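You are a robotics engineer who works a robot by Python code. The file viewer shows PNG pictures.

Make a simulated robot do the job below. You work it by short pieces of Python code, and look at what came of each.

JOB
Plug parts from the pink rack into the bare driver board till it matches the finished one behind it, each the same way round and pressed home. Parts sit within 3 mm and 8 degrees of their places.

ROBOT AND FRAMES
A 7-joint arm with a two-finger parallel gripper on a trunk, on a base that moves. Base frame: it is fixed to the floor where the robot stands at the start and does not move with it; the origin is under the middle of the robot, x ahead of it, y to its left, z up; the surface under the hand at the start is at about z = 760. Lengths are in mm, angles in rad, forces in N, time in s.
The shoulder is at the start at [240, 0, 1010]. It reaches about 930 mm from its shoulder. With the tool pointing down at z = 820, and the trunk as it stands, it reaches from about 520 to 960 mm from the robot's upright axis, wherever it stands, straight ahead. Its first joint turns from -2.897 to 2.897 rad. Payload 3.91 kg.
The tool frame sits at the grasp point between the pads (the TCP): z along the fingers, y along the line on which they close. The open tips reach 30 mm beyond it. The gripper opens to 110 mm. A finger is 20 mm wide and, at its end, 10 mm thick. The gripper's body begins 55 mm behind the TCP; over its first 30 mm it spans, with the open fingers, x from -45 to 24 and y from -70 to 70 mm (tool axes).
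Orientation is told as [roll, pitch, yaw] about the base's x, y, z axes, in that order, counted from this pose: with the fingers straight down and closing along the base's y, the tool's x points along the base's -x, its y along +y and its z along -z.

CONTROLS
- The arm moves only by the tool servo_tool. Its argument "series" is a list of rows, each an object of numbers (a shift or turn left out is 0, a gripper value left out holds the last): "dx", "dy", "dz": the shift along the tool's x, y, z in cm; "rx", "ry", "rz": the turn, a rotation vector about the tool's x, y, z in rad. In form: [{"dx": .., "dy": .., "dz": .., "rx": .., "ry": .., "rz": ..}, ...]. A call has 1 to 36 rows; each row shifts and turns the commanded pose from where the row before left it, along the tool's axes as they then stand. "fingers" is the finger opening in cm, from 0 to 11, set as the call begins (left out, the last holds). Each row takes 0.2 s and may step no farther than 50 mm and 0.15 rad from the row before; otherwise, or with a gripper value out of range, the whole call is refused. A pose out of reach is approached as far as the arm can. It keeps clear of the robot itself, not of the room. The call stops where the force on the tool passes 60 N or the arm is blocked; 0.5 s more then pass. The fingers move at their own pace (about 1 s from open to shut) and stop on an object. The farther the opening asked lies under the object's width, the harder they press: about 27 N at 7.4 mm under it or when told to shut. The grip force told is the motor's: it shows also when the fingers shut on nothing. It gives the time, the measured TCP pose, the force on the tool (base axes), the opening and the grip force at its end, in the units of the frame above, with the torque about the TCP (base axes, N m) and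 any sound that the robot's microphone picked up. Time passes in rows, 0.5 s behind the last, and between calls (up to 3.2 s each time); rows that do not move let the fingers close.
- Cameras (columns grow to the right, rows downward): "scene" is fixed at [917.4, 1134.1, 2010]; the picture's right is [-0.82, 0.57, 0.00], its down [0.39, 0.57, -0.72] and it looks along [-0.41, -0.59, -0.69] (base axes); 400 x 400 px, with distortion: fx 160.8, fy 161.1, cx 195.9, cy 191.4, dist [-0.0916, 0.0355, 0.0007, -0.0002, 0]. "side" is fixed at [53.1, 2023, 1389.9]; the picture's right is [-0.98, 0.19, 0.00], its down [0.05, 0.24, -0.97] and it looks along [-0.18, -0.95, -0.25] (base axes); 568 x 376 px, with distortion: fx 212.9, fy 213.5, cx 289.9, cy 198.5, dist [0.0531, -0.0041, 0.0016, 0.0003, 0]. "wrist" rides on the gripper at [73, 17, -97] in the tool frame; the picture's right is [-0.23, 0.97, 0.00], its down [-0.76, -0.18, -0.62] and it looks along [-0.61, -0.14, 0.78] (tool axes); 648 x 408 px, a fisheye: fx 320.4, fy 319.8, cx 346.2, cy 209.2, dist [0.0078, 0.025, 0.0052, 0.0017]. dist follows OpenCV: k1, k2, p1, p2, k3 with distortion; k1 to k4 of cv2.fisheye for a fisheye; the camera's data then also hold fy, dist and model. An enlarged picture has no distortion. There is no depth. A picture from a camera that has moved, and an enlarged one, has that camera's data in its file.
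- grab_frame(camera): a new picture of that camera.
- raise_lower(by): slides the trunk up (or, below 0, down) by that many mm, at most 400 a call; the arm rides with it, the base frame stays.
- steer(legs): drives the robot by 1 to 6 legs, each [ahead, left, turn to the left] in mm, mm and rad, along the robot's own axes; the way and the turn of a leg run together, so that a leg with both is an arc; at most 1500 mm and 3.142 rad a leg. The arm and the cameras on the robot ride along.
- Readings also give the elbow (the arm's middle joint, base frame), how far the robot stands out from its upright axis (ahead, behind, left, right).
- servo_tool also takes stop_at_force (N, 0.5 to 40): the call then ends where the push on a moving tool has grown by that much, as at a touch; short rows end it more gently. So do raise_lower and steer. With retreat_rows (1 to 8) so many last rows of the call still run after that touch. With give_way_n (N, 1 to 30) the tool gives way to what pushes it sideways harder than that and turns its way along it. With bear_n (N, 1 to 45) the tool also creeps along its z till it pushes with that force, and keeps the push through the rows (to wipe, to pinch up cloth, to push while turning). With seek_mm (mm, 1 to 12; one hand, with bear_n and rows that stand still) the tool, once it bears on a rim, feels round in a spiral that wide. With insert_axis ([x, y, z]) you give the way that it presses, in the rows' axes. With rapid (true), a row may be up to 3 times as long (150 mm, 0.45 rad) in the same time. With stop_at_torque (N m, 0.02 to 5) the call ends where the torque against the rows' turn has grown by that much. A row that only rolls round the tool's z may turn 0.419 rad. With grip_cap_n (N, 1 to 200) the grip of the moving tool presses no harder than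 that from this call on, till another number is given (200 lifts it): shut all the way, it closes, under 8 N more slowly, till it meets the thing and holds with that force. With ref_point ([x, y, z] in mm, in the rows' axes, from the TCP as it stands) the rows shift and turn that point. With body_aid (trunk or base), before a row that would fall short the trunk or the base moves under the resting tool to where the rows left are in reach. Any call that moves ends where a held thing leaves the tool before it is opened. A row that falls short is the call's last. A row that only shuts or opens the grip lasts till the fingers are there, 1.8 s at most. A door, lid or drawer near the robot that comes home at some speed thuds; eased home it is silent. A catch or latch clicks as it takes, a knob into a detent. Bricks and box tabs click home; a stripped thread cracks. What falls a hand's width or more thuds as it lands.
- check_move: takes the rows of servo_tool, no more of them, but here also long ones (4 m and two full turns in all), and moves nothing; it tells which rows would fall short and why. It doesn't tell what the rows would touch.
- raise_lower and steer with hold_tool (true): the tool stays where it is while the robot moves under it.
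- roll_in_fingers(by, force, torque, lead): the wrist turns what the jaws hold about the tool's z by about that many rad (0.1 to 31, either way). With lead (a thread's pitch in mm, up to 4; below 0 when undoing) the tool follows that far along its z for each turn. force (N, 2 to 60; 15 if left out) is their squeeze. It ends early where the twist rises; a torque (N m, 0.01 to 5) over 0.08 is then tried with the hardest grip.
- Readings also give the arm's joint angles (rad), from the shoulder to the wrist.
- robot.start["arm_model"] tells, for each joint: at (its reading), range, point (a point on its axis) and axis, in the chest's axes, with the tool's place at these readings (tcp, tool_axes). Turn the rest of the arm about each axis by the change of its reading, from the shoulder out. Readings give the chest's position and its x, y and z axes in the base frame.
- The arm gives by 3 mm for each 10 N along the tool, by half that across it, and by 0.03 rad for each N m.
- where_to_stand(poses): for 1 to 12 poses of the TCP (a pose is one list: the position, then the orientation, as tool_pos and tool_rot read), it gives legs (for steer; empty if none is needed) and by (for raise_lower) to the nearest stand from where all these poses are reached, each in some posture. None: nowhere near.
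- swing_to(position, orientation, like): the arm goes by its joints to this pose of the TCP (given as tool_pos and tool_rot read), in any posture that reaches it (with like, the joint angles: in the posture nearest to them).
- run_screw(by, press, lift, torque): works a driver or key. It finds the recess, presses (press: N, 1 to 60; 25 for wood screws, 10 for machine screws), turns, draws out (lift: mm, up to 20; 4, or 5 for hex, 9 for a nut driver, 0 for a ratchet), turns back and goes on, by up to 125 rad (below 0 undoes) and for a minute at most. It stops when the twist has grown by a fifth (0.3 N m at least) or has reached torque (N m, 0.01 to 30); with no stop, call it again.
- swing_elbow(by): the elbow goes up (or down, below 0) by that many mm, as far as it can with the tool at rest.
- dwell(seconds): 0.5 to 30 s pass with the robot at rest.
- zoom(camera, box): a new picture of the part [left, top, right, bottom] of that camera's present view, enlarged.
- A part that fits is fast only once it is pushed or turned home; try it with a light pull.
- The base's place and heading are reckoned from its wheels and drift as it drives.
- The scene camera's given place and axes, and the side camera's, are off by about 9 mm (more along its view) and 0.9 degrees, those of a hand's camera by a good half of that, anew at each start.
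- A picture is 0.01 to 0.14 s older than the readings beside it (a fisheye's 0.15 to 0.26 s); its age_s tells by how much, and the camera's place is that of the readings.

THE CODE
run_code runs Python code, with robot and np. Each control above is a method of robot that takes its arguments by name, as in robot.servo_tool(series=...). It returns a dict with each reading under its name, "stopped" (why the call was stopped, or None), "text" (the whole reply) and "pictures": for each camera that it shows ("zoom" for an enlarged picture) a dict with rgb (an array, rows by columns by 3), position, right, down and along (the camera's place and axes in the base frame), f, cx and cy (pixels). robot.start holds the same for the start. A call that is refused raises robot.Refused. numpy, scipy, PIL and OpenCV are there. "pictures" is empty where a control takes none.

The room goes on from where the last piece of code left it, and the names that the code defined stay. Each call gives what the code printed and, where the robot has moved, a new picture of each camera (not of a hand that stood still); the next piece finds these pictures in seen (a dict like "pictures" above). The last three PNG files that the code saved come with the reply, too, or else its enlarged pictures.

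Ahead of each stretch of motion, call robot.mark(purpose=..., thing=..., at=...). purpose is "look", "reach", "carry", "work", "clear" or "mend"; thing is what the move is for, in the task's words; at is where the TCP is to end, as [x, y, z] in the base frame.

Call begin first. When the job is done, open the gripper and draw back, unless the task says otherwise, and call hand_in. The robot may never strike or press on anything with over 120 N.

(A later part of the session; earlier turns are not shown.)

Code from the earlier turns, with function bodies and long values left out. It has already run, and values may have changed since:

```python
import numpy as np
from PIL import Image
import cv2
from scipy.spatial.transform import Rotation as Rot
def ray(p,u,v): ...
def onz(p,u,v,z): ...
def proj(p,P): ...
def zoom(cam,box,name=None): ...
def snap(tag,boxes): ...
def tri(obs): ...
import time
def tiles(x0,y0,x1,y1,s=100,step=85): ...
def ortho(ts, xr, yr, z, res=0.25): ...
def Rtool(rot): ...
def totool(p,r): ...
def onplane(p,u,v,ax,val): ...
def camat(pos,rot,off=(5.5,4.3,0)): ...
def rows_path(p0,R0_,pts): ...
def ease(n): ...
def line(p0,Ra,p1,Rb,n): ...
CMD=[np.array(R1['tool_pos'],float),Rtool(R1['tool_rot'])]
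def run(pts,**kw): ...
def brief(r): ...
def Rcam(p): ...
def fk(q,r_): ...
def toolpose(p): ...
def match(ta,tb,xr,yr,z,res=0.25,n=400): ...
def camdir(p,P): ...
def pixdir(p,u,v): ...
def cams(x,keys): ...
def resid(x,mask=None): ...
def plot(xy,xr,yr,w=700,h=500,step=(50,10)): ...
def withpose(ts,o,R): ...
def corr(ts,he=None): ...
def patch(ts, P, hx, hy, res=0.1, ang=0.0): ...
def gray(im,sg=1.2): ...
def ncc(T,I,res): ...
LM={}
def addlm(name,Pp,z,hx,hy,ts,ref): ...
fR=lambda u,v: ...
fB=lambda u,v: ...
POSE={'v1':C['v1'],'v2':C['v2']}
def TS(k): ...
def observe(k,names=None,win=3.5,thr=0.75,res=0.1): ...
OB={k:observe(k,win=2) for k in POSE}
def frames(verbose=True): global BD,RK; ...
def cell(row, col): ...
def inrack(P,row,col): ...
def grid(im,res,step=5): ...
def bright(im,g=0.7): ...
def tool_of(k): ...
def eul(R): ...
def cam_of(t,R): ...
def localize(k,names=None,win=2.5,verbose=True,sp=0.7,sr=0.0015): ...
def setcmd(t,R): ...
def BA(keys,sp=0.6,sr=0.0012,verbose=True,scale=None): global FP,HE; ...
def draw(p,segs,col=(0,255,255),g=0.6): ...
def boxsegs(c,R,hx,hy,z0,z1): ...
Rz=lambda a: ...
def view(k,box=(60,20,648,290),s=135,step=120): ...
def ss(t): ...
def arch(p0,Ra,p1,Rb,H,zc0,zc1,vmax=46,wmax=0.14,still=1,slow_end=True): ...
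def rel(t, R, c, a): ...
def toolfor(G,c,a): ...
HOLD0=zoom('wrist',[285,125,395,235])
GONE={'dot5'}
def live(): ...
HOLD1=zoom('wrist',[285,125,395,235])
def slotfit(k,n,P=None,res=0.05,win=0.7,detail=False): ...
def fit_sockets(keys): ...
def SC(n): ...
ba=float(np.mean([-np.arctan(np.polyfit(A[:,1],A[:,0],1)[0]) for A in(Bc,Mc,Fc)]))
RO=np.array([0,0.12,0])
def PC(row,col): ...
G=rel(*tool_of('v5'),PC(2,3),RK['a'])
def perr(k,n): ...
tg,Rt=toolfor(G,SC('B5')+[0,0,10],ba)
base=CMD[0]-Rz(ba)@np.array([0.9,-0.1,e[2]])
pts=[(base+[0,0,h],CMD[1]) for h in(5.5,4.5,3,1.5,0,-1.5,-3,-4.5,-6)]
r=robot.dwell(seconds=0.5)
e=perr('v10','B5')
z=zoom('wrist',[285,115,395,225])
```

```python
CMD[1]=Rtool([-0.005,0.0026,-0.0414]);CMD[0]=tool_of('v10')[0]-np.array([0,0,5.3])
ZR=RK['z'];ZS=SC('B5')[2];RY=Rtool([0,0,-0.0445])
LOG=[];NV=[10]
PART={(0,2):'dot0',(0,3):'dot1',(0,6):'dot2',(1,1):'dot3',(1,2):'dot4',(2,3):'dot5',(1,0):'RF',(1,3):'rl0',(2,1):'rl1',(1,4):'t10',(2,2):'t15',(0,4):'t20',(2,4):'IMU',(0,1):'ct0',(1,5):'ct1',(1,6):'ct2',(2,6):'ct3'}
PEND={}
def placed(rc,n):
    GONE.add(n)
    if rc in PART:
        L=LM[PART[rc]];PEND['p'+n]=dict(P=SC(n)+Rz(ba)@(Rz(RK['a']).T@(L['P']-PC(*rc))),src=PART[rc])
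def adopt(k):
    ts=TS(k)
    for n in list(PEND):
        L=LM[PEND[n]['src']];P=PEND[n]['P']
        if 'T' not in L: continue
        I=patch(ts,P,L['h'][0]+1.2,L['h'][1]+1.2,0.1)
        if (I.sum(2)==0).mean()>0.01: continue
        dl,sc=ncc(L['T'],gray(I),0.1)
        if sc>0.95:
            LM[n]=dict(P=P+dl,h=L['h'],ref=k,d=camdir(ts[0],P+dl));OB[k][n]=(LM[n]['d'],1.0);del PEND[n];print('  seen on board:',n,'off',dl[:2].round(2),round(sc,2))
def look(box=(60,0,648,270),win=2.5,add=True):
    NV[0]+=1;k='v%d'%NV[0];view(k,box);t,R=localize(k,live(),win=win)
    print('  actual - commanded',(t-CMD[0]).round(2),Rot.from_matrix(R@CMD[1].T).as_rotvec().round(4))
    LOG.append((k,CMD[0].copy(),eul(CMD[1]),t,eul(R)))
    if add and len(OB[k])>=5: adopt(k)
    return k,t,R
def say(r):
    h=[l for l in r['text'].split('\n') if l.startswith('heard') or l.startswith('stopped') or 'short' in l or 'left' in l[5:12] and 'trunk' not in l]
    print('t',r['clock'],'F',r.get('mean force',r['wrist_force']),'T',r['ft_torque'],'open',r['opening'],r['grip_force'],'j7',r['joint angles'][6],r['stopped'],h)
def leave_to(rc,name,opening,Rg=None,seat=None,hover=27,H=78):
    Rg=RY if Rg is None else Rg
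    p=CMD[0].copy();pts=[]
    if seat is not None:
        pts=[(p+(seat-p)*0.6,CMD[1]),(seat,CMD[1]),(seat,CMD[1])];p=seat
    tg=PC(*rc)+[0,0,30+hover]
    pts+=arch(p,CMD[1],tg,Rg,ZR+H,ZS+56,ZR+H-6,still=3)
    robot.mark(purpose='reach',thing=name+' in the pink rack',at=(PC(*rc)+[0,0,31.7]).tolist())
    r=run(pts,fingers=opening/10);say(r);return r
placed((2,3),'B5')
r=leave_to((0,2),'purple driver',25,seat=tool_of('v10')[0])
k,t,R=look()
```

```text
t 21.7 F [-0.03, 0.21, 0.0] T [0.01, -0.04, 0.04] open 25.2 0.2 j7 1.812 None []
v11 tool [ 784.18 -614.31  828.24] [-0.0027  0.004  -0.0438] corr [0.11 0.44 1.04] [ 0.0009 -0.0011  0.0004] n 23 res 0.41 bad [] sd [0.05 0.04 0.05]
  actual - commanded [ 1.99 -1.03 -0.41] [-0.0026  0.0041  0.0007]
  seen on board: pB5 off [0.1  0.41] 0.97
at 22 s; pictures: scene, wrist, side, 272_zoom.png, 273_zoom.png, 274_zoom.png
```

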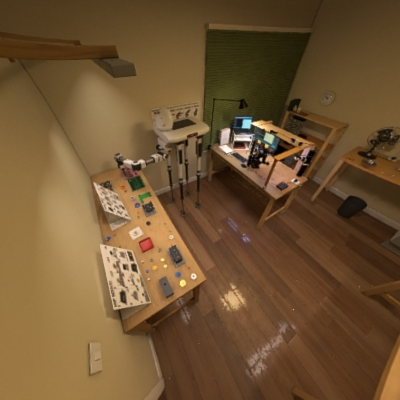

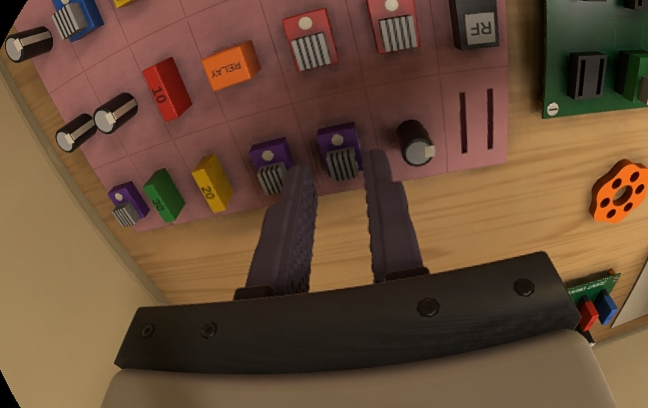

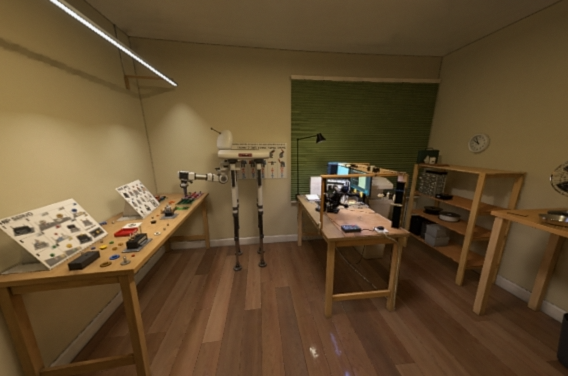

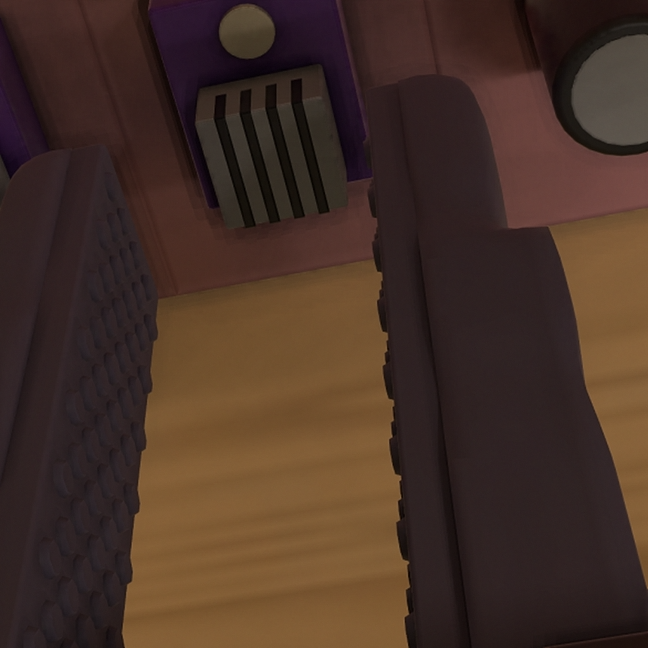

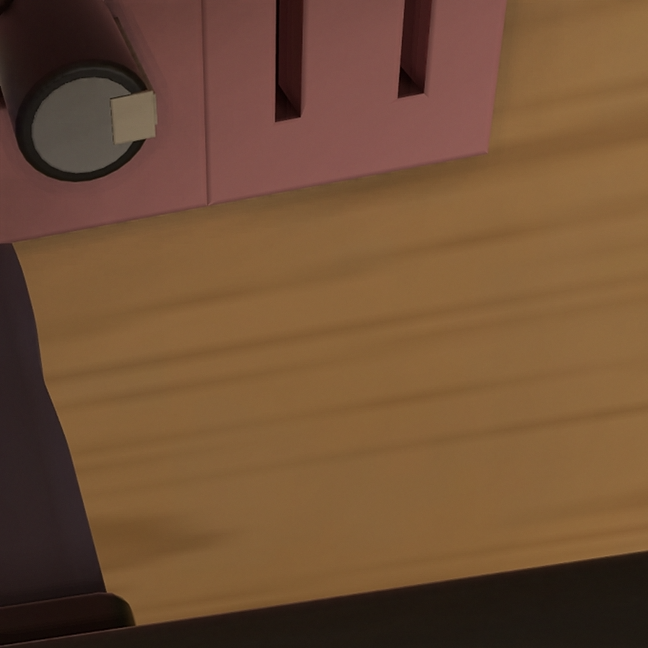

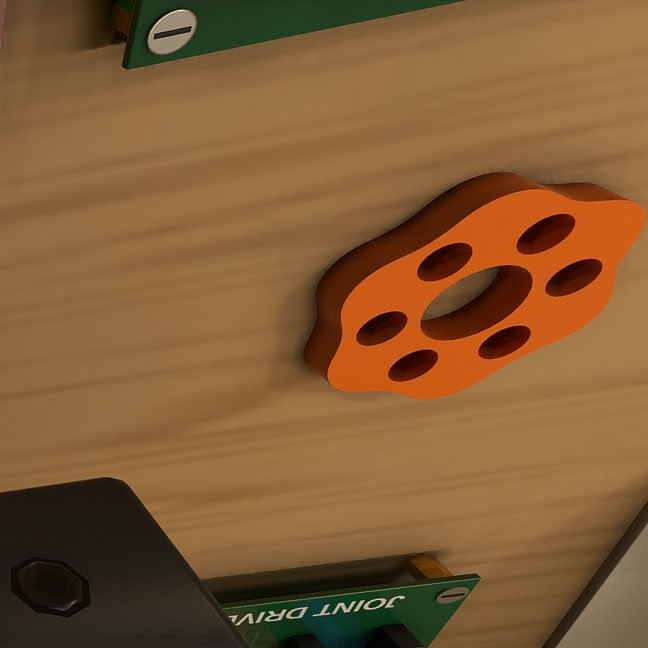

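```python
LM.pop('pB5');OB['v11'].pop('pB5');placed((2,3),'B5')
def adopt(k):
    ts=TS(k)
    for n in list(PEND):
        L=LM[PEND[n]['src']];P=PEND[n]['P'];d=P-ts[0]['position']
        if 'T' not in L or np.hypot(d[0],d[1])>0.8*abs(d[2]): continue
        I=patch(ts,P,L['h'][0]+1.2,L['h'][1]+1.2,0.1)
        if (I.sum(2)==0).mean()>0.01: continue
        dl,sc=ncc(L['T'],gray(I),0.1)
        if sc>0.95:
            LM[n]=dict(P=P+dl,h=L['h'],ref=k,d=camdir(ts[0],P+dl));OB[k][n]=(LM[n]['d'],1.0);del PEND[n];print('  seen on board:',n,'off',dl[:2].round(2),round(sc,2))
HB=[285,115,395,235]
def grasp(rc,name,k,Rg=None,width=20,tip=1.7):
    global G,HOLD0
    Rg=RY if Rg is None else Rg
    t,R=tool_of(k);CMD[0]=t.copy();tg=PC(*rc)+[0,0,30+tip];d=tg-t
    pts=[(t+d*np.array([a,a,b]),Rg) for a,b in((0.7,0.2),(1,0.6),(1,0.9),(1,1))]
    robot.mark(purpose='reach',thing=name+' in the pink rack',at=tg.tolist())
    r=run(pts);say(r)
    if r['stopped'] or abs(r['wrist_force'][2])>4: print('CONTACT');return None
    r=run([pts[-1]]*3,fingers=max(0,width-10)/10);say(r)
    GONE.add(PART[rc])
    k,t,R=look()
    ob=observe(k,[PART[rc]],win=1.5,thr=0.8);sh=np.zeros(3)
    if ob:
        o,Rc=POSE[k];dd=Rc@ob[PART[rc]][0];P=LM[PART[rc]]['P'];sh=o+dd*(P[2]-o[2])/dd[2]-P
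    G=rel(t,R,PC(*rc)+sh,RK['a']);print('  shift',sh.round(2) if ob else None,'G',G[0].round(2))
    HOLD0=zoom('wrist',HB);return k
def slip():
    global HOLD1
    HOLD1=zoom('wrist',HB)
    a=gray(HOLD0['rgb']);b=gray(HOLD1['rgb'])
    dl,sc=ncc(a[230:470,230:390],b[190:510,190:430],150/HOLD0['f']);print('  slip in hand',None if dl is None else dl[:2].round(2),round(sc,2))
def carry(n,name,k,h=14,H=82):
    t,R=tool_of(k);CMD[0]=t.copy()
    tg,Rt=toolfor(G,SC(n)+[0,0,h],ba)
    Rc=Rot.from_rotvec([0,0,Rot.from_matrix(Rt@R.T).as_rotvec()[2]]).as_matrix()@CMD[1]
    pts=arch(t,CMD[1],tg,Rc,ZR+H,ZR+60,ZR+H-8,still=3)
    robot.mark(purpose='carry',thing=name,at=toolfor(G,SC(n),ba)[0].tolist())
    r=run(pts);say(r);k,t,R=look(win=3);slip();perr(k,n);return k
def show(*ps): Image.fromarray(np.hstack([cv2.resize(bright(p['rgb']),(432,432),interpolation=cv2.INTER_AREA) for p in ps])).save('a.png')
k=grasp((0,2),'purple driver',k)
show(HOLD0)
```

```text
t 22.9 F [0.4, 0.5, -0.2] T [-0.01, 0.02, 0.01] open 25.2 0.0 j7 1.803 None []
t 24.1 F [-0.05, -0.37, 0.09] T [-0.03, 0.05, 0.02] open 19.0 24.2 j7 1.796 None []
v12 tool [ 781.3  -612.68  803.96] [ 0.0039 -0.0006 -0.0437] corr [-0.24 -0.05  0.51] [-0.0005 -0.0002 -0.0003] n 20 res 0.22 bad [] sd [0.03 0.03 0.04]
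  actual - commanded [-0.89  0.6   0.61] [ 0.0039 -0.0007  0.0008]
  shift [-0.11  0.65  0.  ] G [-0.77 -0.04 32.31]
at 24 s; pictures: scene, wrist, side, a.png
```

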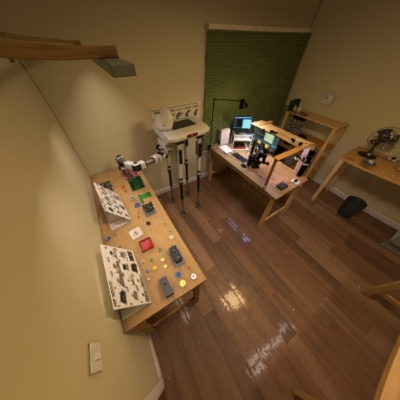

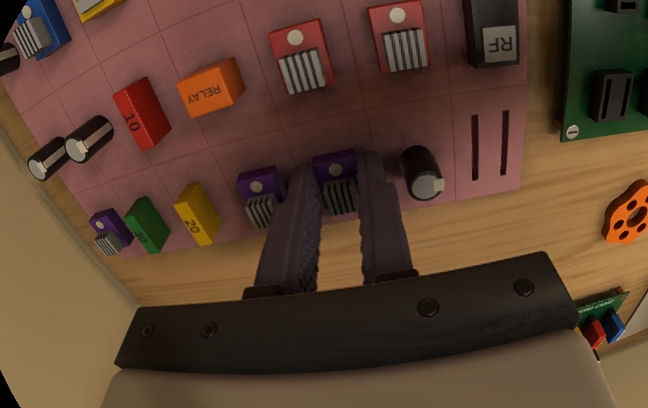

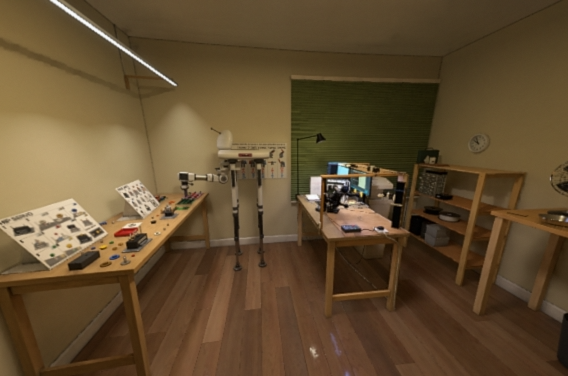

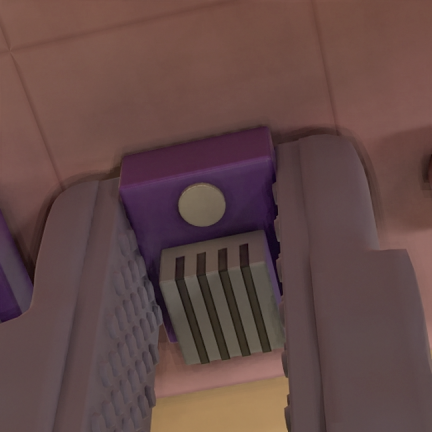

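```python
k=carry('B4','purple driver',k)
show(HOLD0,HOLD1)
```

```text
t 27.0 F [-0.36, -0.36, -0.04] T [0.01, 0.0, 0.04] open 19.0 24.2 j7 2.119 None []
v13 tool [ 768.74 -398.67  827.34] [ 0.0012 -0.0023 -0.0435] corr [ 0.24 -0.09  0.23] [ 0.0002 -0.0005 -0.0012] n 21 res 0.59 bad [] sd [0.05 0.04 0.05]
  actual - commanded [ 0.59  0.11 -0.98] [ 0.0011 -0.0024 -0.    ]
  seen on board: pB5 off [ 0.06 -0.17] 0.97
  slip in hand [0.04 0.01] 0.93
part - socket [ 0.66  0.03 13.02] [-0.0027 -0.0018 -0.0008]
at 27 s; pictures: scene, wrist, side, a.png
```

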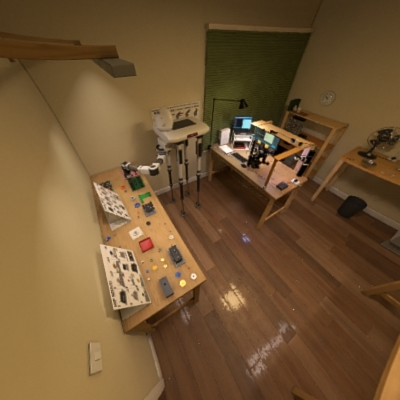

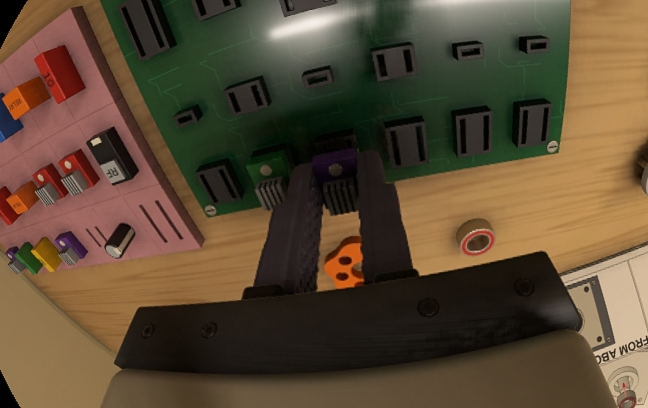

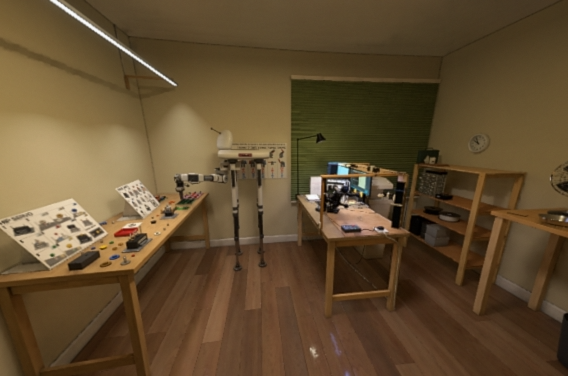

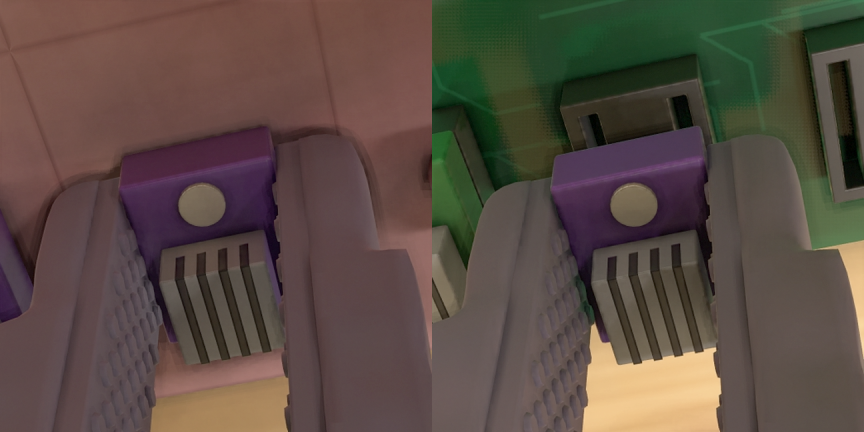

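```python
def insert(n,name,k,hs=(11,8.5,6,3.5,1,-1.5,-3.5,-5.5),fmax=20,gain=1.0):
    global SEAT
    e=perr(k,n);t,R=tool_of(k);CMD[0]=t.copy();base=t-Rz(ba)@(e*np.array([gain,gain,1]))
    pts=[(base+[0,0,h],CMD[1]) for h in hs if h<e[2]-0.3];pts+=[pts[-1]]*2
    robot.mark(purpose='work',thing=name,at=base.tolist())
    r=run(pts,stop_at_force=fmax);say(r)
    stopped='stopped' in r['text'].split('\n')[-1] or r['stopped']
    if stopped: r=robot.dwell(seconds=0.5);say(r)
    k,t,R=look(add=False);e=perr(k,n);slip();SEAT=t.copy()
    if stopped: CMD[0]=t-np.array([0,0,0.36*max(0,r['mean force'][2])])
    return k,e,r
k,e,r=insert('B4','purple driver',k)
show(HOLD0,HOLD1)
```

```text
part - socket [ 0.66  0.03 13.02] [-0.0027 -0.0018 -0.0008]
t 29.2 F [-0.52, -0.06, 13.22] T [0.01, 0.09, 0.03] open 19.0 24.6 j7 2.115 None ['heard: snap']
v14 tool [ 767.85 -398.64  814.19] [ 0.0032 -0.0035 -0.0439] corr [ 1.21 -0.22  1.49] [ 0.0001 -0.      0.0002] n 20 res 0.61 bad [] sd [0.04 0.04 0.04]
  actual - commanded [-0.24  0.03  5.37] [ 0.003  -0.0036 -0.0005]
part - socket [-0.19  0.1  -0.13] [-0.0007 -0.003  -0.0012]
  slip in hand [0.02 0.01] 0.94
at 29 s; pictures: scene, wrist, side, a.png
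```

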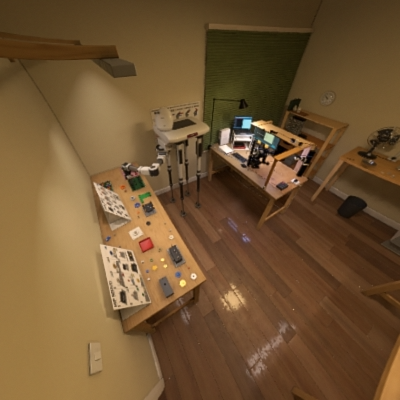

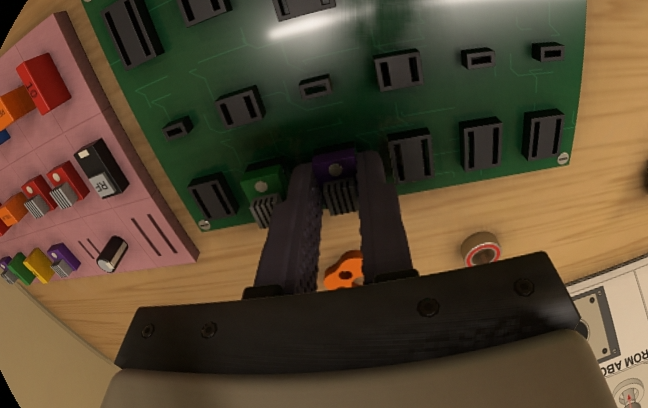

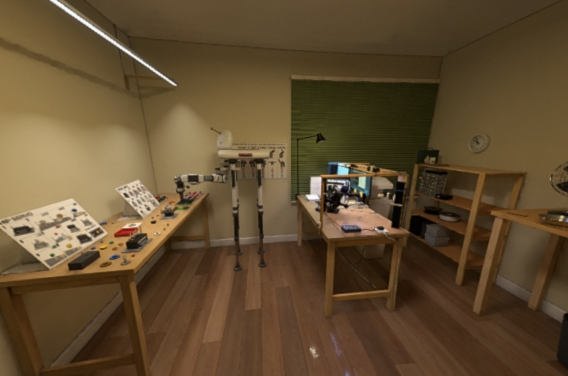

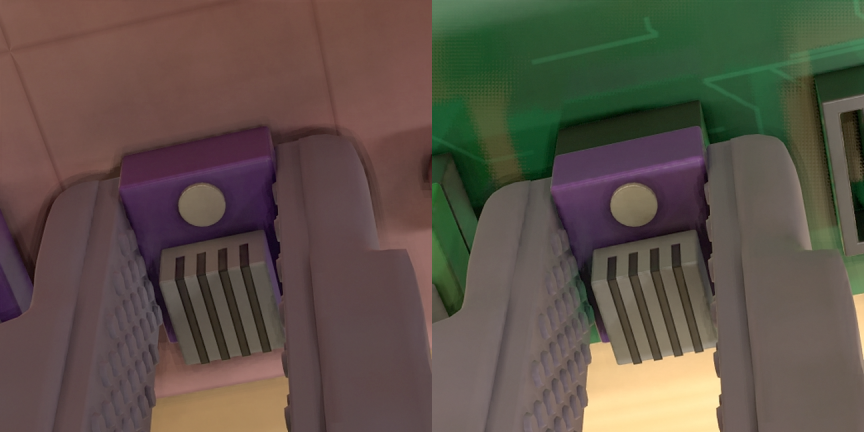

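```python
def release(rc,n,name,opening=25):
    p=CMD[0].copy();s_=np.array([p[0],p[1],SEAT[2]])
    robot.mark(purpose='clear',thing=name,at=s_.tolist())
    r=run([(p+(s_-p)*0.7,CMD[1]),(s_,CMD[1])],fingers=opening/10);say(r)
    if r['opening']<opening-2: r=run([(s_,CMD[1])],fingers=opening/10);say(r)
    placed(rc,n)
def reach(rc,name,Rg=None,hover=27,H=78,**kw):
    Rg=RY if Rg is None else Rg
    tg=PC(*rc)+[0,0,30+hover]
    pts=arch(CMD[0],CMD[1],tg,Rg,ZR+H,ZS+56,ZR+H-6,still=3)
    robot.mark(purpose='reach',thing=name+' in the pink rack',at=(PC(*rc)+[0,0,31.7]).tolist())
    r=run(pts,**kw);say(r);return look()[0]
release((0,2),'B4','purple driver')
k=reach((1,1),'red driver')
k=grasp((1,1),'red driver',k)
if k: k=carry('B3','red driver',k)
show(HOLD0,HOLD1)
```

```text
t 30.1 F [0.2, 0.5, -0.6] T [0.02, 0.03, 0.0] open 25.0 0.1 j7 2.114 None []
t 32.8 F [-0.15, 0.16, -0.49] T [-0.03, 0.0, 0.0] open 25.0 0.1 j7 1.698 None []
v15 tool [ 723.2  -572.96  830.15] [ 0.0027 -0.0032 -0.0444] corr [ 0.17 -0.27  0.88] [ 0.0006 -0.0004  0.0009] n 26 res 0.55 bad ['pB5'] sd [0.04 0.04 0.03]
  actual - commanded [-0.77 -0.38  1.5 ] [ 0.0025 -0.0033  0.0001]
t 34.0 F [1.0, 0.3, 0.3] T [0.0, 0.01, 0.02] open 25.0 0.0 j7 1.691 None []
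t 35.2 F [-0.23, -0.19, 0.16] T [0.01, 0.01, 0.0] open 19.2 23.9 j7 1.691 None []
v16 tool [ 724.12 -572.26  802.28] [ 0.0024 -0.0035 -0.0441] corr [-0.49 -0.29  1.56] [ 0.0007 -0.0002  0.0001] n 22 res 0.41 bad ['pB5'] sd [0.03 0.03 0.03]
  actual - commanded [ 0.15  0.32 -1.07] [ 0.0022 -0.0036  0.0004]
  shift [-0.06  0.28  0.  ] G [ 0.32 -0.12 30.63]
t 38.1 F [-0.02, 0.0, -0.58] T [-0.03, 0.01, -0.01] open 19.2 24.6 j7 2.204 None []
v17 tool [ 770.74 -363.25  824.68] [ 0.0022 -0.0038 -0.0439] corr [ 0.04 -1.06 -0.22] [ 0.0003 -0.0007 -0.0005] n 18 res 0.66 bad [] sd [0.05 0.04 0.06]
  actual - commanded [ 0.04 -0.45 -1.95] [ 0.002  -0.0039 -0.0004]
  seen on board: pB4 off [-0.04  0.03] 0.96
  slip in hand [0.04 0.01] 0.84
part - socket [ 0.07 -0.46 12.05] [-0.0002 -0.0003 -0.0008]
at 38 s; pictures: scene, wrist, side, a.png
```

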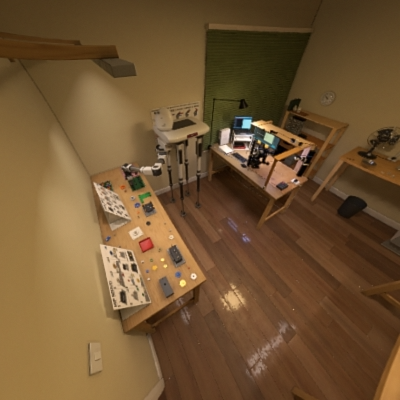

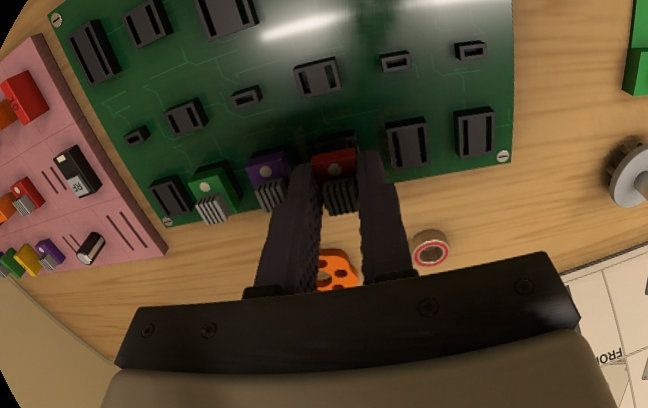

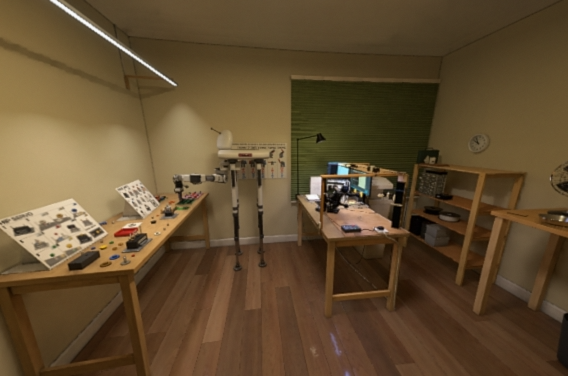

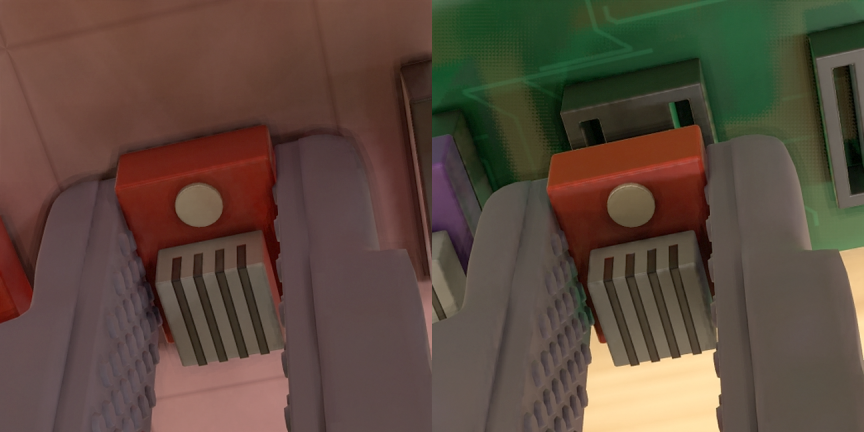

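```python
def ok(e,r): return abs(e[2])<0.5 and np.hypot(e[0],e[1])<1.0
k,e,r=insert('B3','red driver',k);H1=HOLD1
if ok(e,r):
    release((1,1),'B3','red driver')
    k=reach((1,2),'red driver')
    k=grasp((1,2),'red driver',k,tip=2.2)
    if k: k=carry('B2','red driver',k)
show(H1,HOLD0,HOLD1)
```

```text
part - socket [ 0.07 -0.46 12.05] [-0.0002 -0.0003 -0.0008]
t 40.3 F [-0.55, 0.14, 8.52] T [-0.02, 0.05, 0.0] open 19.2 23.9 j7 2.203 None ['heard: snap']
v18 tool [ 770.76 -362.88  812.69] [ 0.0027 -0.0045 -0.0439] corr [0.06 0.74 0.71] [-0.0012 -0.0011  0.0013] n 17 res 0.91 bad ['F5'] sd [0.04 0.04 0.06]
  actual - commanded [ 0.06 -0.1   5.56] [ 0.0025 -0.0046 -0.0004]
part - socket [ 0.09 -0.08  0.06] [ 0.0003 -0.0009 -0.0008]
  slip in hand [0.03 0.01] 0.91
t 41.2 F [0.2, 0.0, 0.1] T [0.02, 0.01, 0.01] open 24.9 0.0 j7 2.203 None []
t 44.3 F [-0.22, -0.36, 0.0] T [0.02, -0.01, 0.0] open 24.9 0.0 j7 1.656 None []
v19 tool [ 722.22 -608.9   829.74] [-0.0021 -0.001  -0.0446] corr [-0.37 -0.37  1.26] [-0.0004  0.0012 -0.001 ] n 25 res 0.55 bad ['pB5'] sd [0.04 0.04 0.03]
  actual - commanded [0.01 1.59 1.09] [-0.0021 -0.0009 -0.0001]
t 45.5 F [-0.2, 0.0, -0.3] T [0.01, 0.0, 0.0] open 24.9 0.0 j7 1.648 None []
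t 46.4 F [-0.05, 0.18, 0.38] T [0.01, 0.02, -0.01] open 18.9 24.4 j7 1.648 None []
v20 tool [ 722.5  -610.36  805.36] [-0.0027 -0.0005 -0.045 ] corr [0.47 0.12 0.84] [0.0003 0.0005 0.0003] n 18 res 0.54 bad ['pB5'] sd [0.03 0.04 0.03]
  actual - commanded [0.29 0.14 1.52] [-0.0027 -0.0003 -0.0005]
  shift [-0.19 -0.    0.  ] G [ 0.49 -0.07 33.72]
t 49.7 F [0.04, 0.24, -0.2] T [-0.02, 0.02, -0.01] open 18.9 24.7 j7 2.295 None []
v21 tool [ 773.57 -329.64  828.99] [-0.0015  0.0001 -0.0439] corr [ 0.28 -0.47 -0.09] [-0.0007 -0.0003  0.0028] n 13 res 0.75 bad [] sd [0.07 0.05 0.1 ]
  actual - commanded [ 0.93 -2.87 -0.71] [-0.0015  0.0001 -0.0004]
  seen on board: pB3 off [ 0.17 -0.17] 0.96
  slip in hand [0.03 0.  ] 0.85
part - socket [ 1.04 -2.77 13.29] [0.0012 0.0006 0.0001]
at 50 s; pictures: scene, wrist, side, a.png
```

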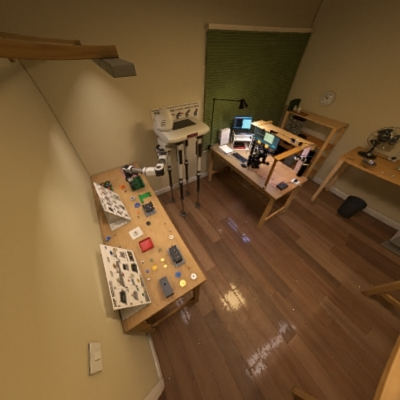

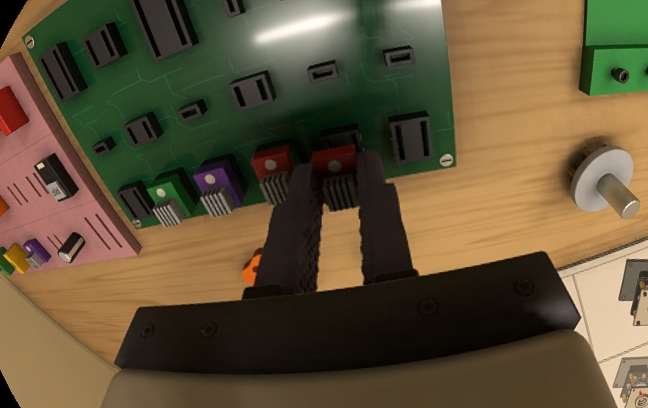

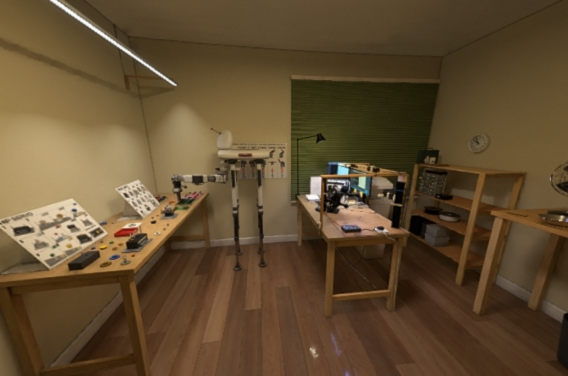

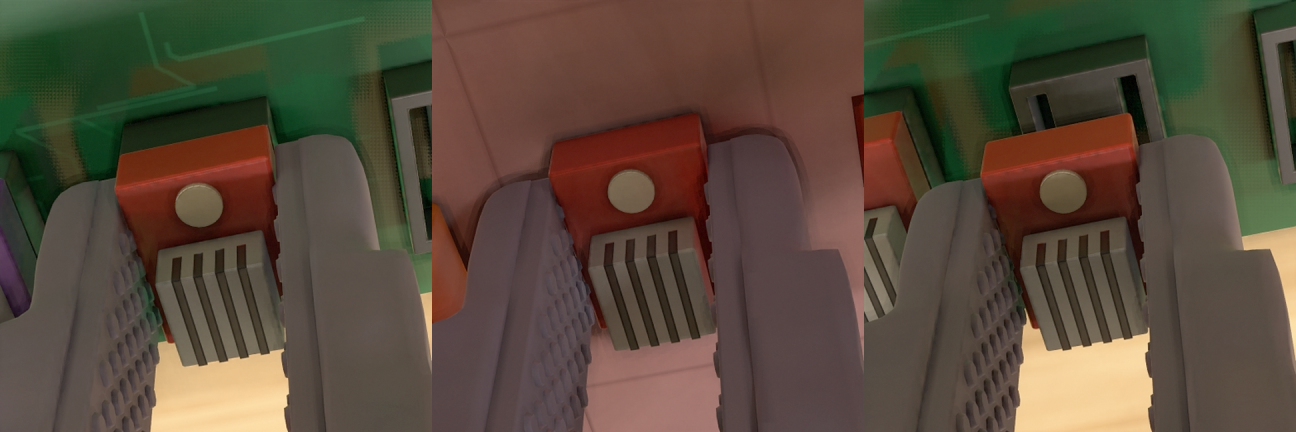

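```python
def align(n,k,h=9.5,lim=1.3):
    e=perr(k,n)
    if np.hypot(e[0],e[1])<lim: return k
    t,R=tool_of(k);CMD[0]=t.copy();tg=t-Rz(ba)@e+[0,0,min(h,e[2])]
    r=run([(tg,CMD[1])]*4);say(r);return look()[0]
HS=(11,8.5,6,3.5,1,-1.5,-4,-6.2)
k=align('B2',k)
k,e,r=insert('B2','red driver',k,HS);H1=HOLD1
if ok(e,r):
    release((1,2),'B2','red driver')
    k=reach((0,3),'purple driver')
    k=grasp((0,3),'purple driver',k,tip=2.0)
    if k: k=carry('B1','purple driver',k)
show(H1,HOLD0,HOLD1)
```

```text
part - socket [ 1.04 -2.77 13.29] [0.0012 0.0006 0.0001]
t 50.6 F [-0.24, -0.08, 0.06] T [0.02, -0.03, 0.03] open 18.9 24.3 j7 2.299 None []
v22 tool [ 772.48 -327.19  825.18] [-0.0019  0.     -0.0437] corr [-0.47  0.01  0.16] [0.0007 0.0009 0.0011] n 13 res 0.68 bad [] sd [0.06 0.05 0.09]
  actual - commanded [-0.18 -0.37 -0.03] [-0.0019  0.0001 -0.0002]
part - socket [-0.15 -0.39  9.47] [0.0008 0.0005 0.0003]
t 52.6 F [-0.24, -2.66, 15.88] T [-0.03, 0.07, 0.0] open 18.9 23.9 j7 2.3 None ['heard: snap']
v23 tool [ 772.17 -326.62  815.76] [-0.0062 -0.0029 -0.0446] corr [ 0.21 -0.68 -0.53] [-0.0001 -0.0004  0.0014] n 15 res 0.57 bad [] sd [0.05 0.04 0.08]
  actual - commanded [-0.48  0.19  6.25] [-0.0063 -0.0026 -0.0012]
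part - socket [-0.38 -0.01  0.05] [-0.0035 -0.0024 -0.0007]
  slip in hand [0.05 0.01] 0.85
t 53.5 F [0.6, -0.4, 0.0] T [0.0, -0.01, 0.02] open 25.0 0.1 j7 2.299 None []
t 57.0 F [0.1, 0.13, 0.0] T [0.02, -0.01, -0.02] open 25.0 0.0 j7 1.77 None []
v24 tool [ 778.98 -648.5   828.91] [ 0.0016 -0.0019 -0.0459] corr [0.56 2.14 0.08] [ 0.0008 -0.0013 -0.0004] n 21 res 0.44 bad [] sd [0.05 0.04 0.05]
  actual - commanded [-1.46  2.69  0.26] [ 0.0016 -0.0019 -0.0014]
t 58.1 F [-0.8, -1.1, 0.3] T [0.02, -0.02, 0.0] open 25.0 0.1 j7 1.768 None []
t 59.3 F [0.14, 0.2, 0.12] T [0.06, -0.04, -0.02] open 18.9 24.7 j7 1.768 None []
v25 tool [ 780.76 -651.59  803.48] [ 0.0022 -0.0018 -0.0463] corr [-0.73  0.15  0.63] [-0.0003 -0.0005 -0.0012] n 18 res 0.42 bad [] sd [0.03 0.04 0.04]
  actual - commanded [ 0.33 -0.39 -0.17] [ 0.0021 -0.0019 -0.0018]
  shift [-0.47 -0.49  0.  ] G [ 0.84 -0.2  31.83]
t 63.0 F [0.06, 0.1, -0.05] T [-0.04, 0.0, 0.02] open 18.9 24.6 j7 2.388 None []
v26 tool [ 774.33 -292.3   828.  ] [ 0.002  -0.0009 -0.0448] corr [0.25 0.16 0.08] [-0.0008  0.0015  0.001 ] n 13 res 0.61 bad [] sd [0.07 0.06 0.15]
  actual - commanded [-0.24 -1.39  0.18] [ 0.002  -0.001  -0.0014]
  seen on board: pB2 off [-0.21 -0.09] 0.98
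  slip in hand [ 0.03 -0.  ] 0.93
part - socket [-0.21 -1.41 14.18] [-0.0002  0.0009  0.0004]
at 63 s; pictures: scene, wrist, side, a.png
```

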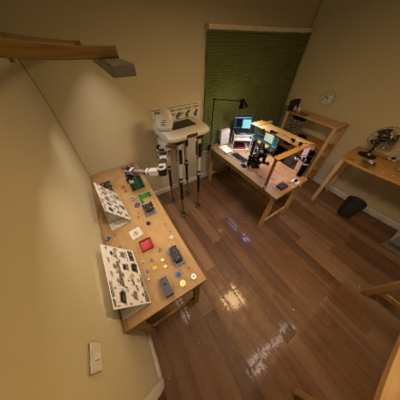

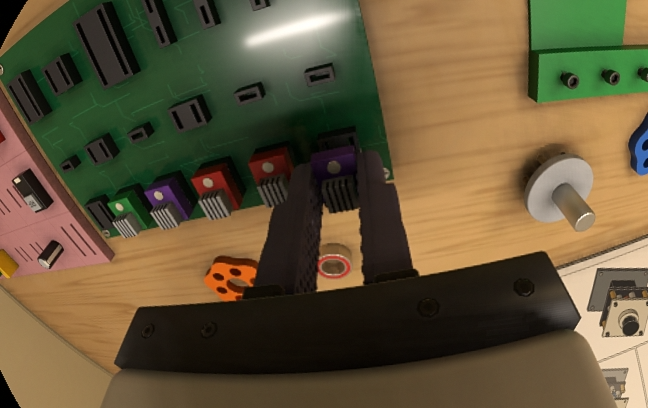

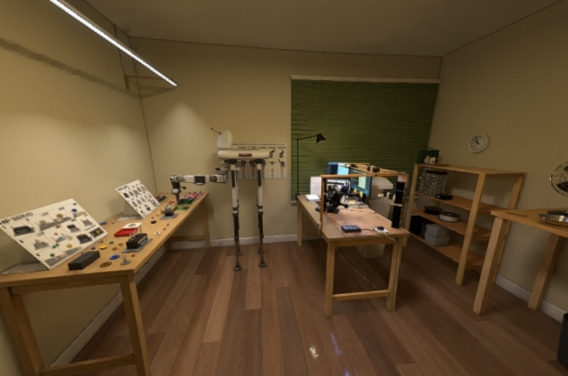

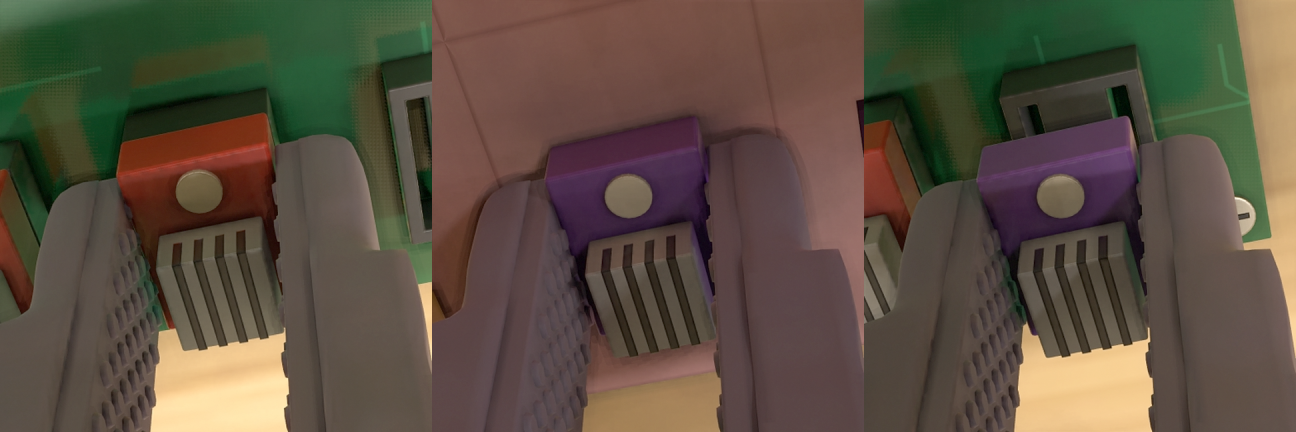

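```python
k=align('B1',k,lim=2.0)
k,e,r=insert('B1','purple driver',k,HS);H1=HOLD1
if ok(e,r):
    release((0,3),'B1','purple driver')
    t0=time.time();kk=k
    KEYS=['v1','v2','v3','v4c','v5','v7','v11','v12','v13','v15','v16','v17','v19','v21','v24','v25','v26']
    BA(KEYS,scale=0.3,verbose=True);print(time.time()-t0)
    for n in LM:
        if n[0]=='p': print(n,(LM[n]['P']-SC(n[1:])).round(2))
    for rc,n in PART.items(): print(n,inrack(LM[n]['P'],*rc).round(2),end=' ')
show(H1)
```

```text
part - socket [-0.21 -1.41 14.18] [-0.0002  0.0009  0.0004]
part - socket [-0.21 -1.41 14.18] [-0.0002  0.0009  0.0004]
t 65.2 F [-2.1, -1.17, 15.47] T [-0.07, 0.12, -0.01] open 18.9 25.0 j7 2.393 None ['heard: snap']
v27 tool [ 774.72 -291.01  813.44] [-0.002   0.0006 -0.0462] corr [0.48 0.14 0.42] [ 0.0002  0.0018 -0.0001] n 12 res 0.73 bad [] sd [0.07 0.06 0.13]
  actual - commanded [ 0.12 -0.11  5.82] [-0.002   0.0007 -0.0027]
part - socket [ 0.06 -0.26 -0.37] [-0.0042  0.0024 -0.0009]
  slip in hand [ 0.   -0.01] 0.95
t 66.2 F [-0.6, 0.0, -0.3] T [-0.02, 0.04, 0.01] open 24.8 0.1 j7 2.396 None []
HE [ 0.002   0.0055  0.0006  6.2697  3.7598 -2.3964  9.7968  0.5772  0.136 ] sd [0.0008 0.0007 0.0007 0.3948 0.1503 0.6083 0.1204 0.2443 0.1746]
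res [0.33 0.77] []
fing [ 0.3  0.6  0.5 -0.2 -0.8 -0.6  0.2 -0.3  0.2  0.2  1.8 -0.4 -0.5  0.3 -0.2  0.2 -1.2 -0.2 -0.1 -0.5 -0.1]
v1 [ 0.0001 -0.001  -0.0004] [-0.87  2.32  0.06]
v2 [-0.0006  0.0029  0.0003] [0.63 0.83 0.6 ]
v3 [0.0025 0.0011 0.0005] [-0.01 -0.03 -0.15]
v4c [-0.      0.0001 -0.0002] [-0.11 -0.79 -0.94]
v5 [-0.0008  0.0001 -0.    ] [-0.27  0.1  -0.9 ]
v7 [ 0.0003 -0.0001  0.0006] [ 0.47 -0.12  0.4 ]
v11 [ 0.001  -0.0007  0.0004] [0.21 0.29 0.53]
v12 [-0.0005  0.0002 -0.0004] [-0.17 -0.18 -0.02]
v13 [ 0.     -0.0004 -0.0011] [ 0.22  0.08 -0.11]
v15 [ 0.0005 -0.0001  0.0009] [ 0.18 -0.39  0.44]
v16 [0.0006 0.0001 0.    ] [-0.49 -0.4   1.09]
v17 [ 0.0003 -0.0006 -0.0005] [-0.02 -0.83 -0.5 ]
v19 [-0.0002  0.0014 -0.0009] [-0.34 -0.55  0.8 ]
v21 [-0.0009 -0.0004  0.0027] [ 0.23 -0.15 -0.35]
v24 [ 0.0007 -0.0009 -0.0004] [ 0.68  1.98 -0.45]
v25 [-0.0004 -0.0002 -0.0013] [-0.64 -0.01  0.07]
v26 [-0.0008  0.0007  0.0006] [ 0.17  0.56 -0.08]
z rack 771.03 z socket 781.42 sd [0.42 0.21 0.64]
rack [ 720.5316 -648.7297   -0.046    60.1215   37.9845] 0.13
3.2594752311706543
pB5 [-8.37  0.27  9.99]
pB4 [-8.75  0.31 10.18]
pB3 [-8.38  0.24 10.05]
pB2 [-8.98  0.54 10.5 ]
dot0 [-8.72  0.12  9.92] dot1 [-8.62  0.12  9.9 ] dot2 [-8.29  0.18  9.83] dot3 [-8.51  0.09  9.93] dot4 [-8.54  0.12  9.91] dot5 [-8.28  0.01  9.71] RF [ 6.94  0.04 12.94] rl0 [ 0.    0.15 20.41] rl1 [ 0.14  0.28 20.43] t10 [ 0.21 -0.01 19.36] t15 [ 0.11  0.23 19.4 ] t20 [-0.09  0.05 19.38] IMU [ 1.44  0.43 12.97] ct0 [-0.28  0.69 23.15] ct1 [ 0.04  0.75 23.15] ct2 [ 0.18  0.57 23.2 ] ct3 [ 0.31  0.75 23.2 ]
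at 66 s; pictures: scene, wrist, side, a.png
```

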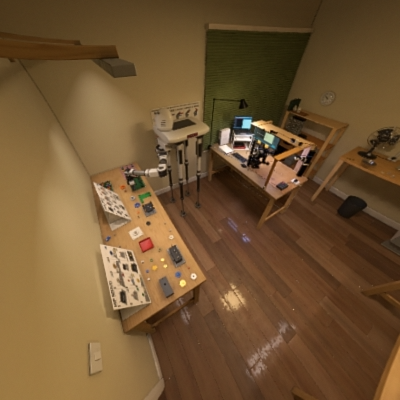

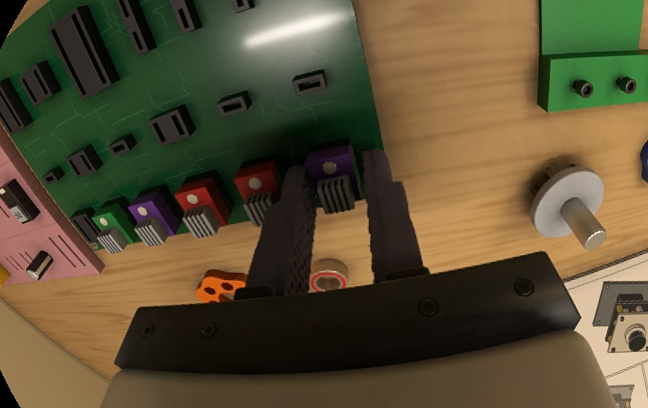

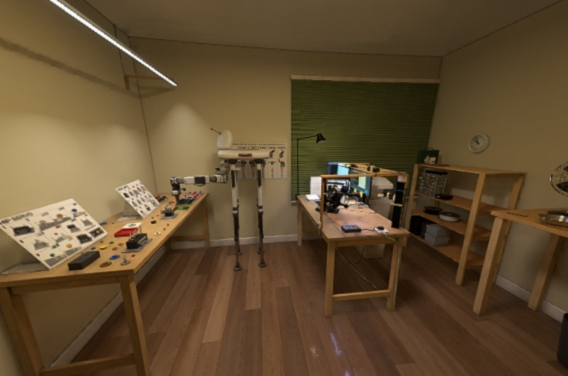

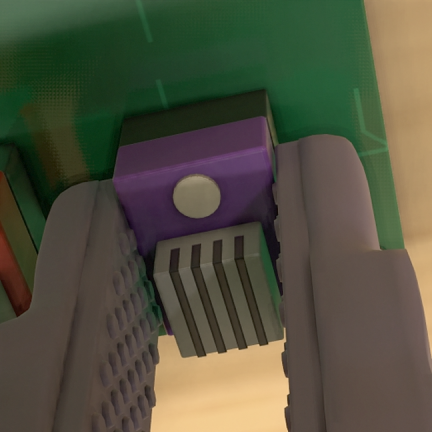

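```python
dz=RK['z']-ZR;ZR=RK['z'];CMD[0]=CMD[0]+[0,0.3,dz]
fit_sockets(['v1','v3','v7','v13','v17','v21','v26']);ZS=SC('M3')[2]
o,Rc=POSE[LM['pB2']['ref']];d=Rc@LM['pB2']['d'];LM['pB2']['P']=o+d*(ZS+9.95-o[2])/d[2]
placed((0,3),'B1')
Bc=np.array([SC('B%d'%i) for i in range(1,7)]);Mc=np.array([SC('M%d'%i) for i in range(1,7)]);Fc=np.array([SC('F%d'%i) for i in range(1,8)])
ba=float(np.mean([-np.arctan(np.polyfit(A[:,1],A[:,0],1)[0]) for A in(Bc,Mc,Fc)]));print(ba,RK['a'])
for A in(Bc,Mc,Fc): print(((A-Bc[0])@Rz(ba)).T[:2].round(2))
def ff(p0,p1):
    dy=p1[1]-p0[1];return np.array([0,np.sign(dy)*0.011*max(0,abs(dy)-190),0])
def carry(n,name,k,h=14,**kw):
    t,R=tool_of(k);CMD[0]=t.copy();H=ZR+G[0][2]+51
    tg,Rt=toolfor(G,SC(n)+[0,0,h],ba)
    Rc=Rot.from_rotvec([0,0,Rot.from_matrix(Rt@R.T).as_rotvec()[2]]).as_matrix()@CMD[1]
    pts=arch(t,CMD[1],tg+ff(t,tg)+[0,0,0.7],Rc,H,H-22,H-8,still=3)
    robot.mark(purpose='carry',thing=name,at=toolfor(G,SC(n),ba)[0].tolist())
    r=run(pts,**kw);say(r);k,t,R=look(win=3);slip();perr(k,n);return k
def reach(rc,name,Rg=None,hover=27,H=78,**kw):
    Rg=RY if Rg is None else Rg
    tg=PC(*rc)+[0,0,30+hover]
    pts=arch(CMD[0],CMD[1],tg+ff(CMD[0],tg),Rg,ZR+H,ZS+56,ZR+H-6,still=3)
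    robot.mark(purpose='reach',thing=name+' in the pink rack',at=(PC(*rc)+[0,0,32]).tolist())
    r=run(pts,**kw);say(r);return look()[0]
k=reach((1,5),'capacitor')
k=grasp((1,5),'capacitor',k,width=16,tip=4.5)
show(HOLD0)
```

```text
-0.04487552519494603 -0.04601699323131158
[[   0.      0.     -0.01    0.02   -0.01   -0.06]
 [   0.    -36.02  -72.05 -108.05 -144.04 -180.1 ]]
[[ -44.1   -44.09  -44.05  -44.02  -44.02  -44.04]
 [  -0.04  -36.07  -72.1  -108.1  -144.14 -180.13]]
[[ -96.04  -96.06  -96.1   -96.13  -96.1   -96.11  -96.07]
 [   7.89  -17.14  -42.12  -67.13 -103.17 -143.15 -181.1 ]]
t 70.3 F [-0.14, -0.43, -0.43] T [-0.02, 0.02, -0.05] open 24.8 0.1 j7 1.571 None []
v28 tool [ 716.17 -726.3   827.45] [-0.0017 -0.0007 -0.0468] corr [ 1.28  1.32 -0.74] [0.0016 0.0012 0.0001] n 18 res 0.5 bad [] sd [0.05 0.04 0.08]
  actual - commanded [-0.87  0.88 -0.58] [-0.0017 -0.0006 -0.0023]
t 71.6 F [0.0, 0.0, 0.2] T [0.01, 0.02, 0.0] open 24.8 0.0 j7 1.576 None []
t 72.7 F [-0.24, -0.01, -0.01] T [-0.03, -0.01, 0.01] open 14.6 23.4 j7 1.573 None []
v29 tool [ 718.66 -724.26  805.18] [-0.0011 -0.0002 -0.0466] corr [-0.97  0.51 -0.91] [-0.0005  0.001   0.0003] n 16 res 0.39 bad [] sd [0.04 0.03 0.07]
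  actual - commanded [ 1.62  0.24 -0.35] [-0.0011 -0.0001 -0.0021]
  shift None G [ 1.61 -0.28 34.15]
at 73 s; pictures: scene, wrist, side, a.png
```

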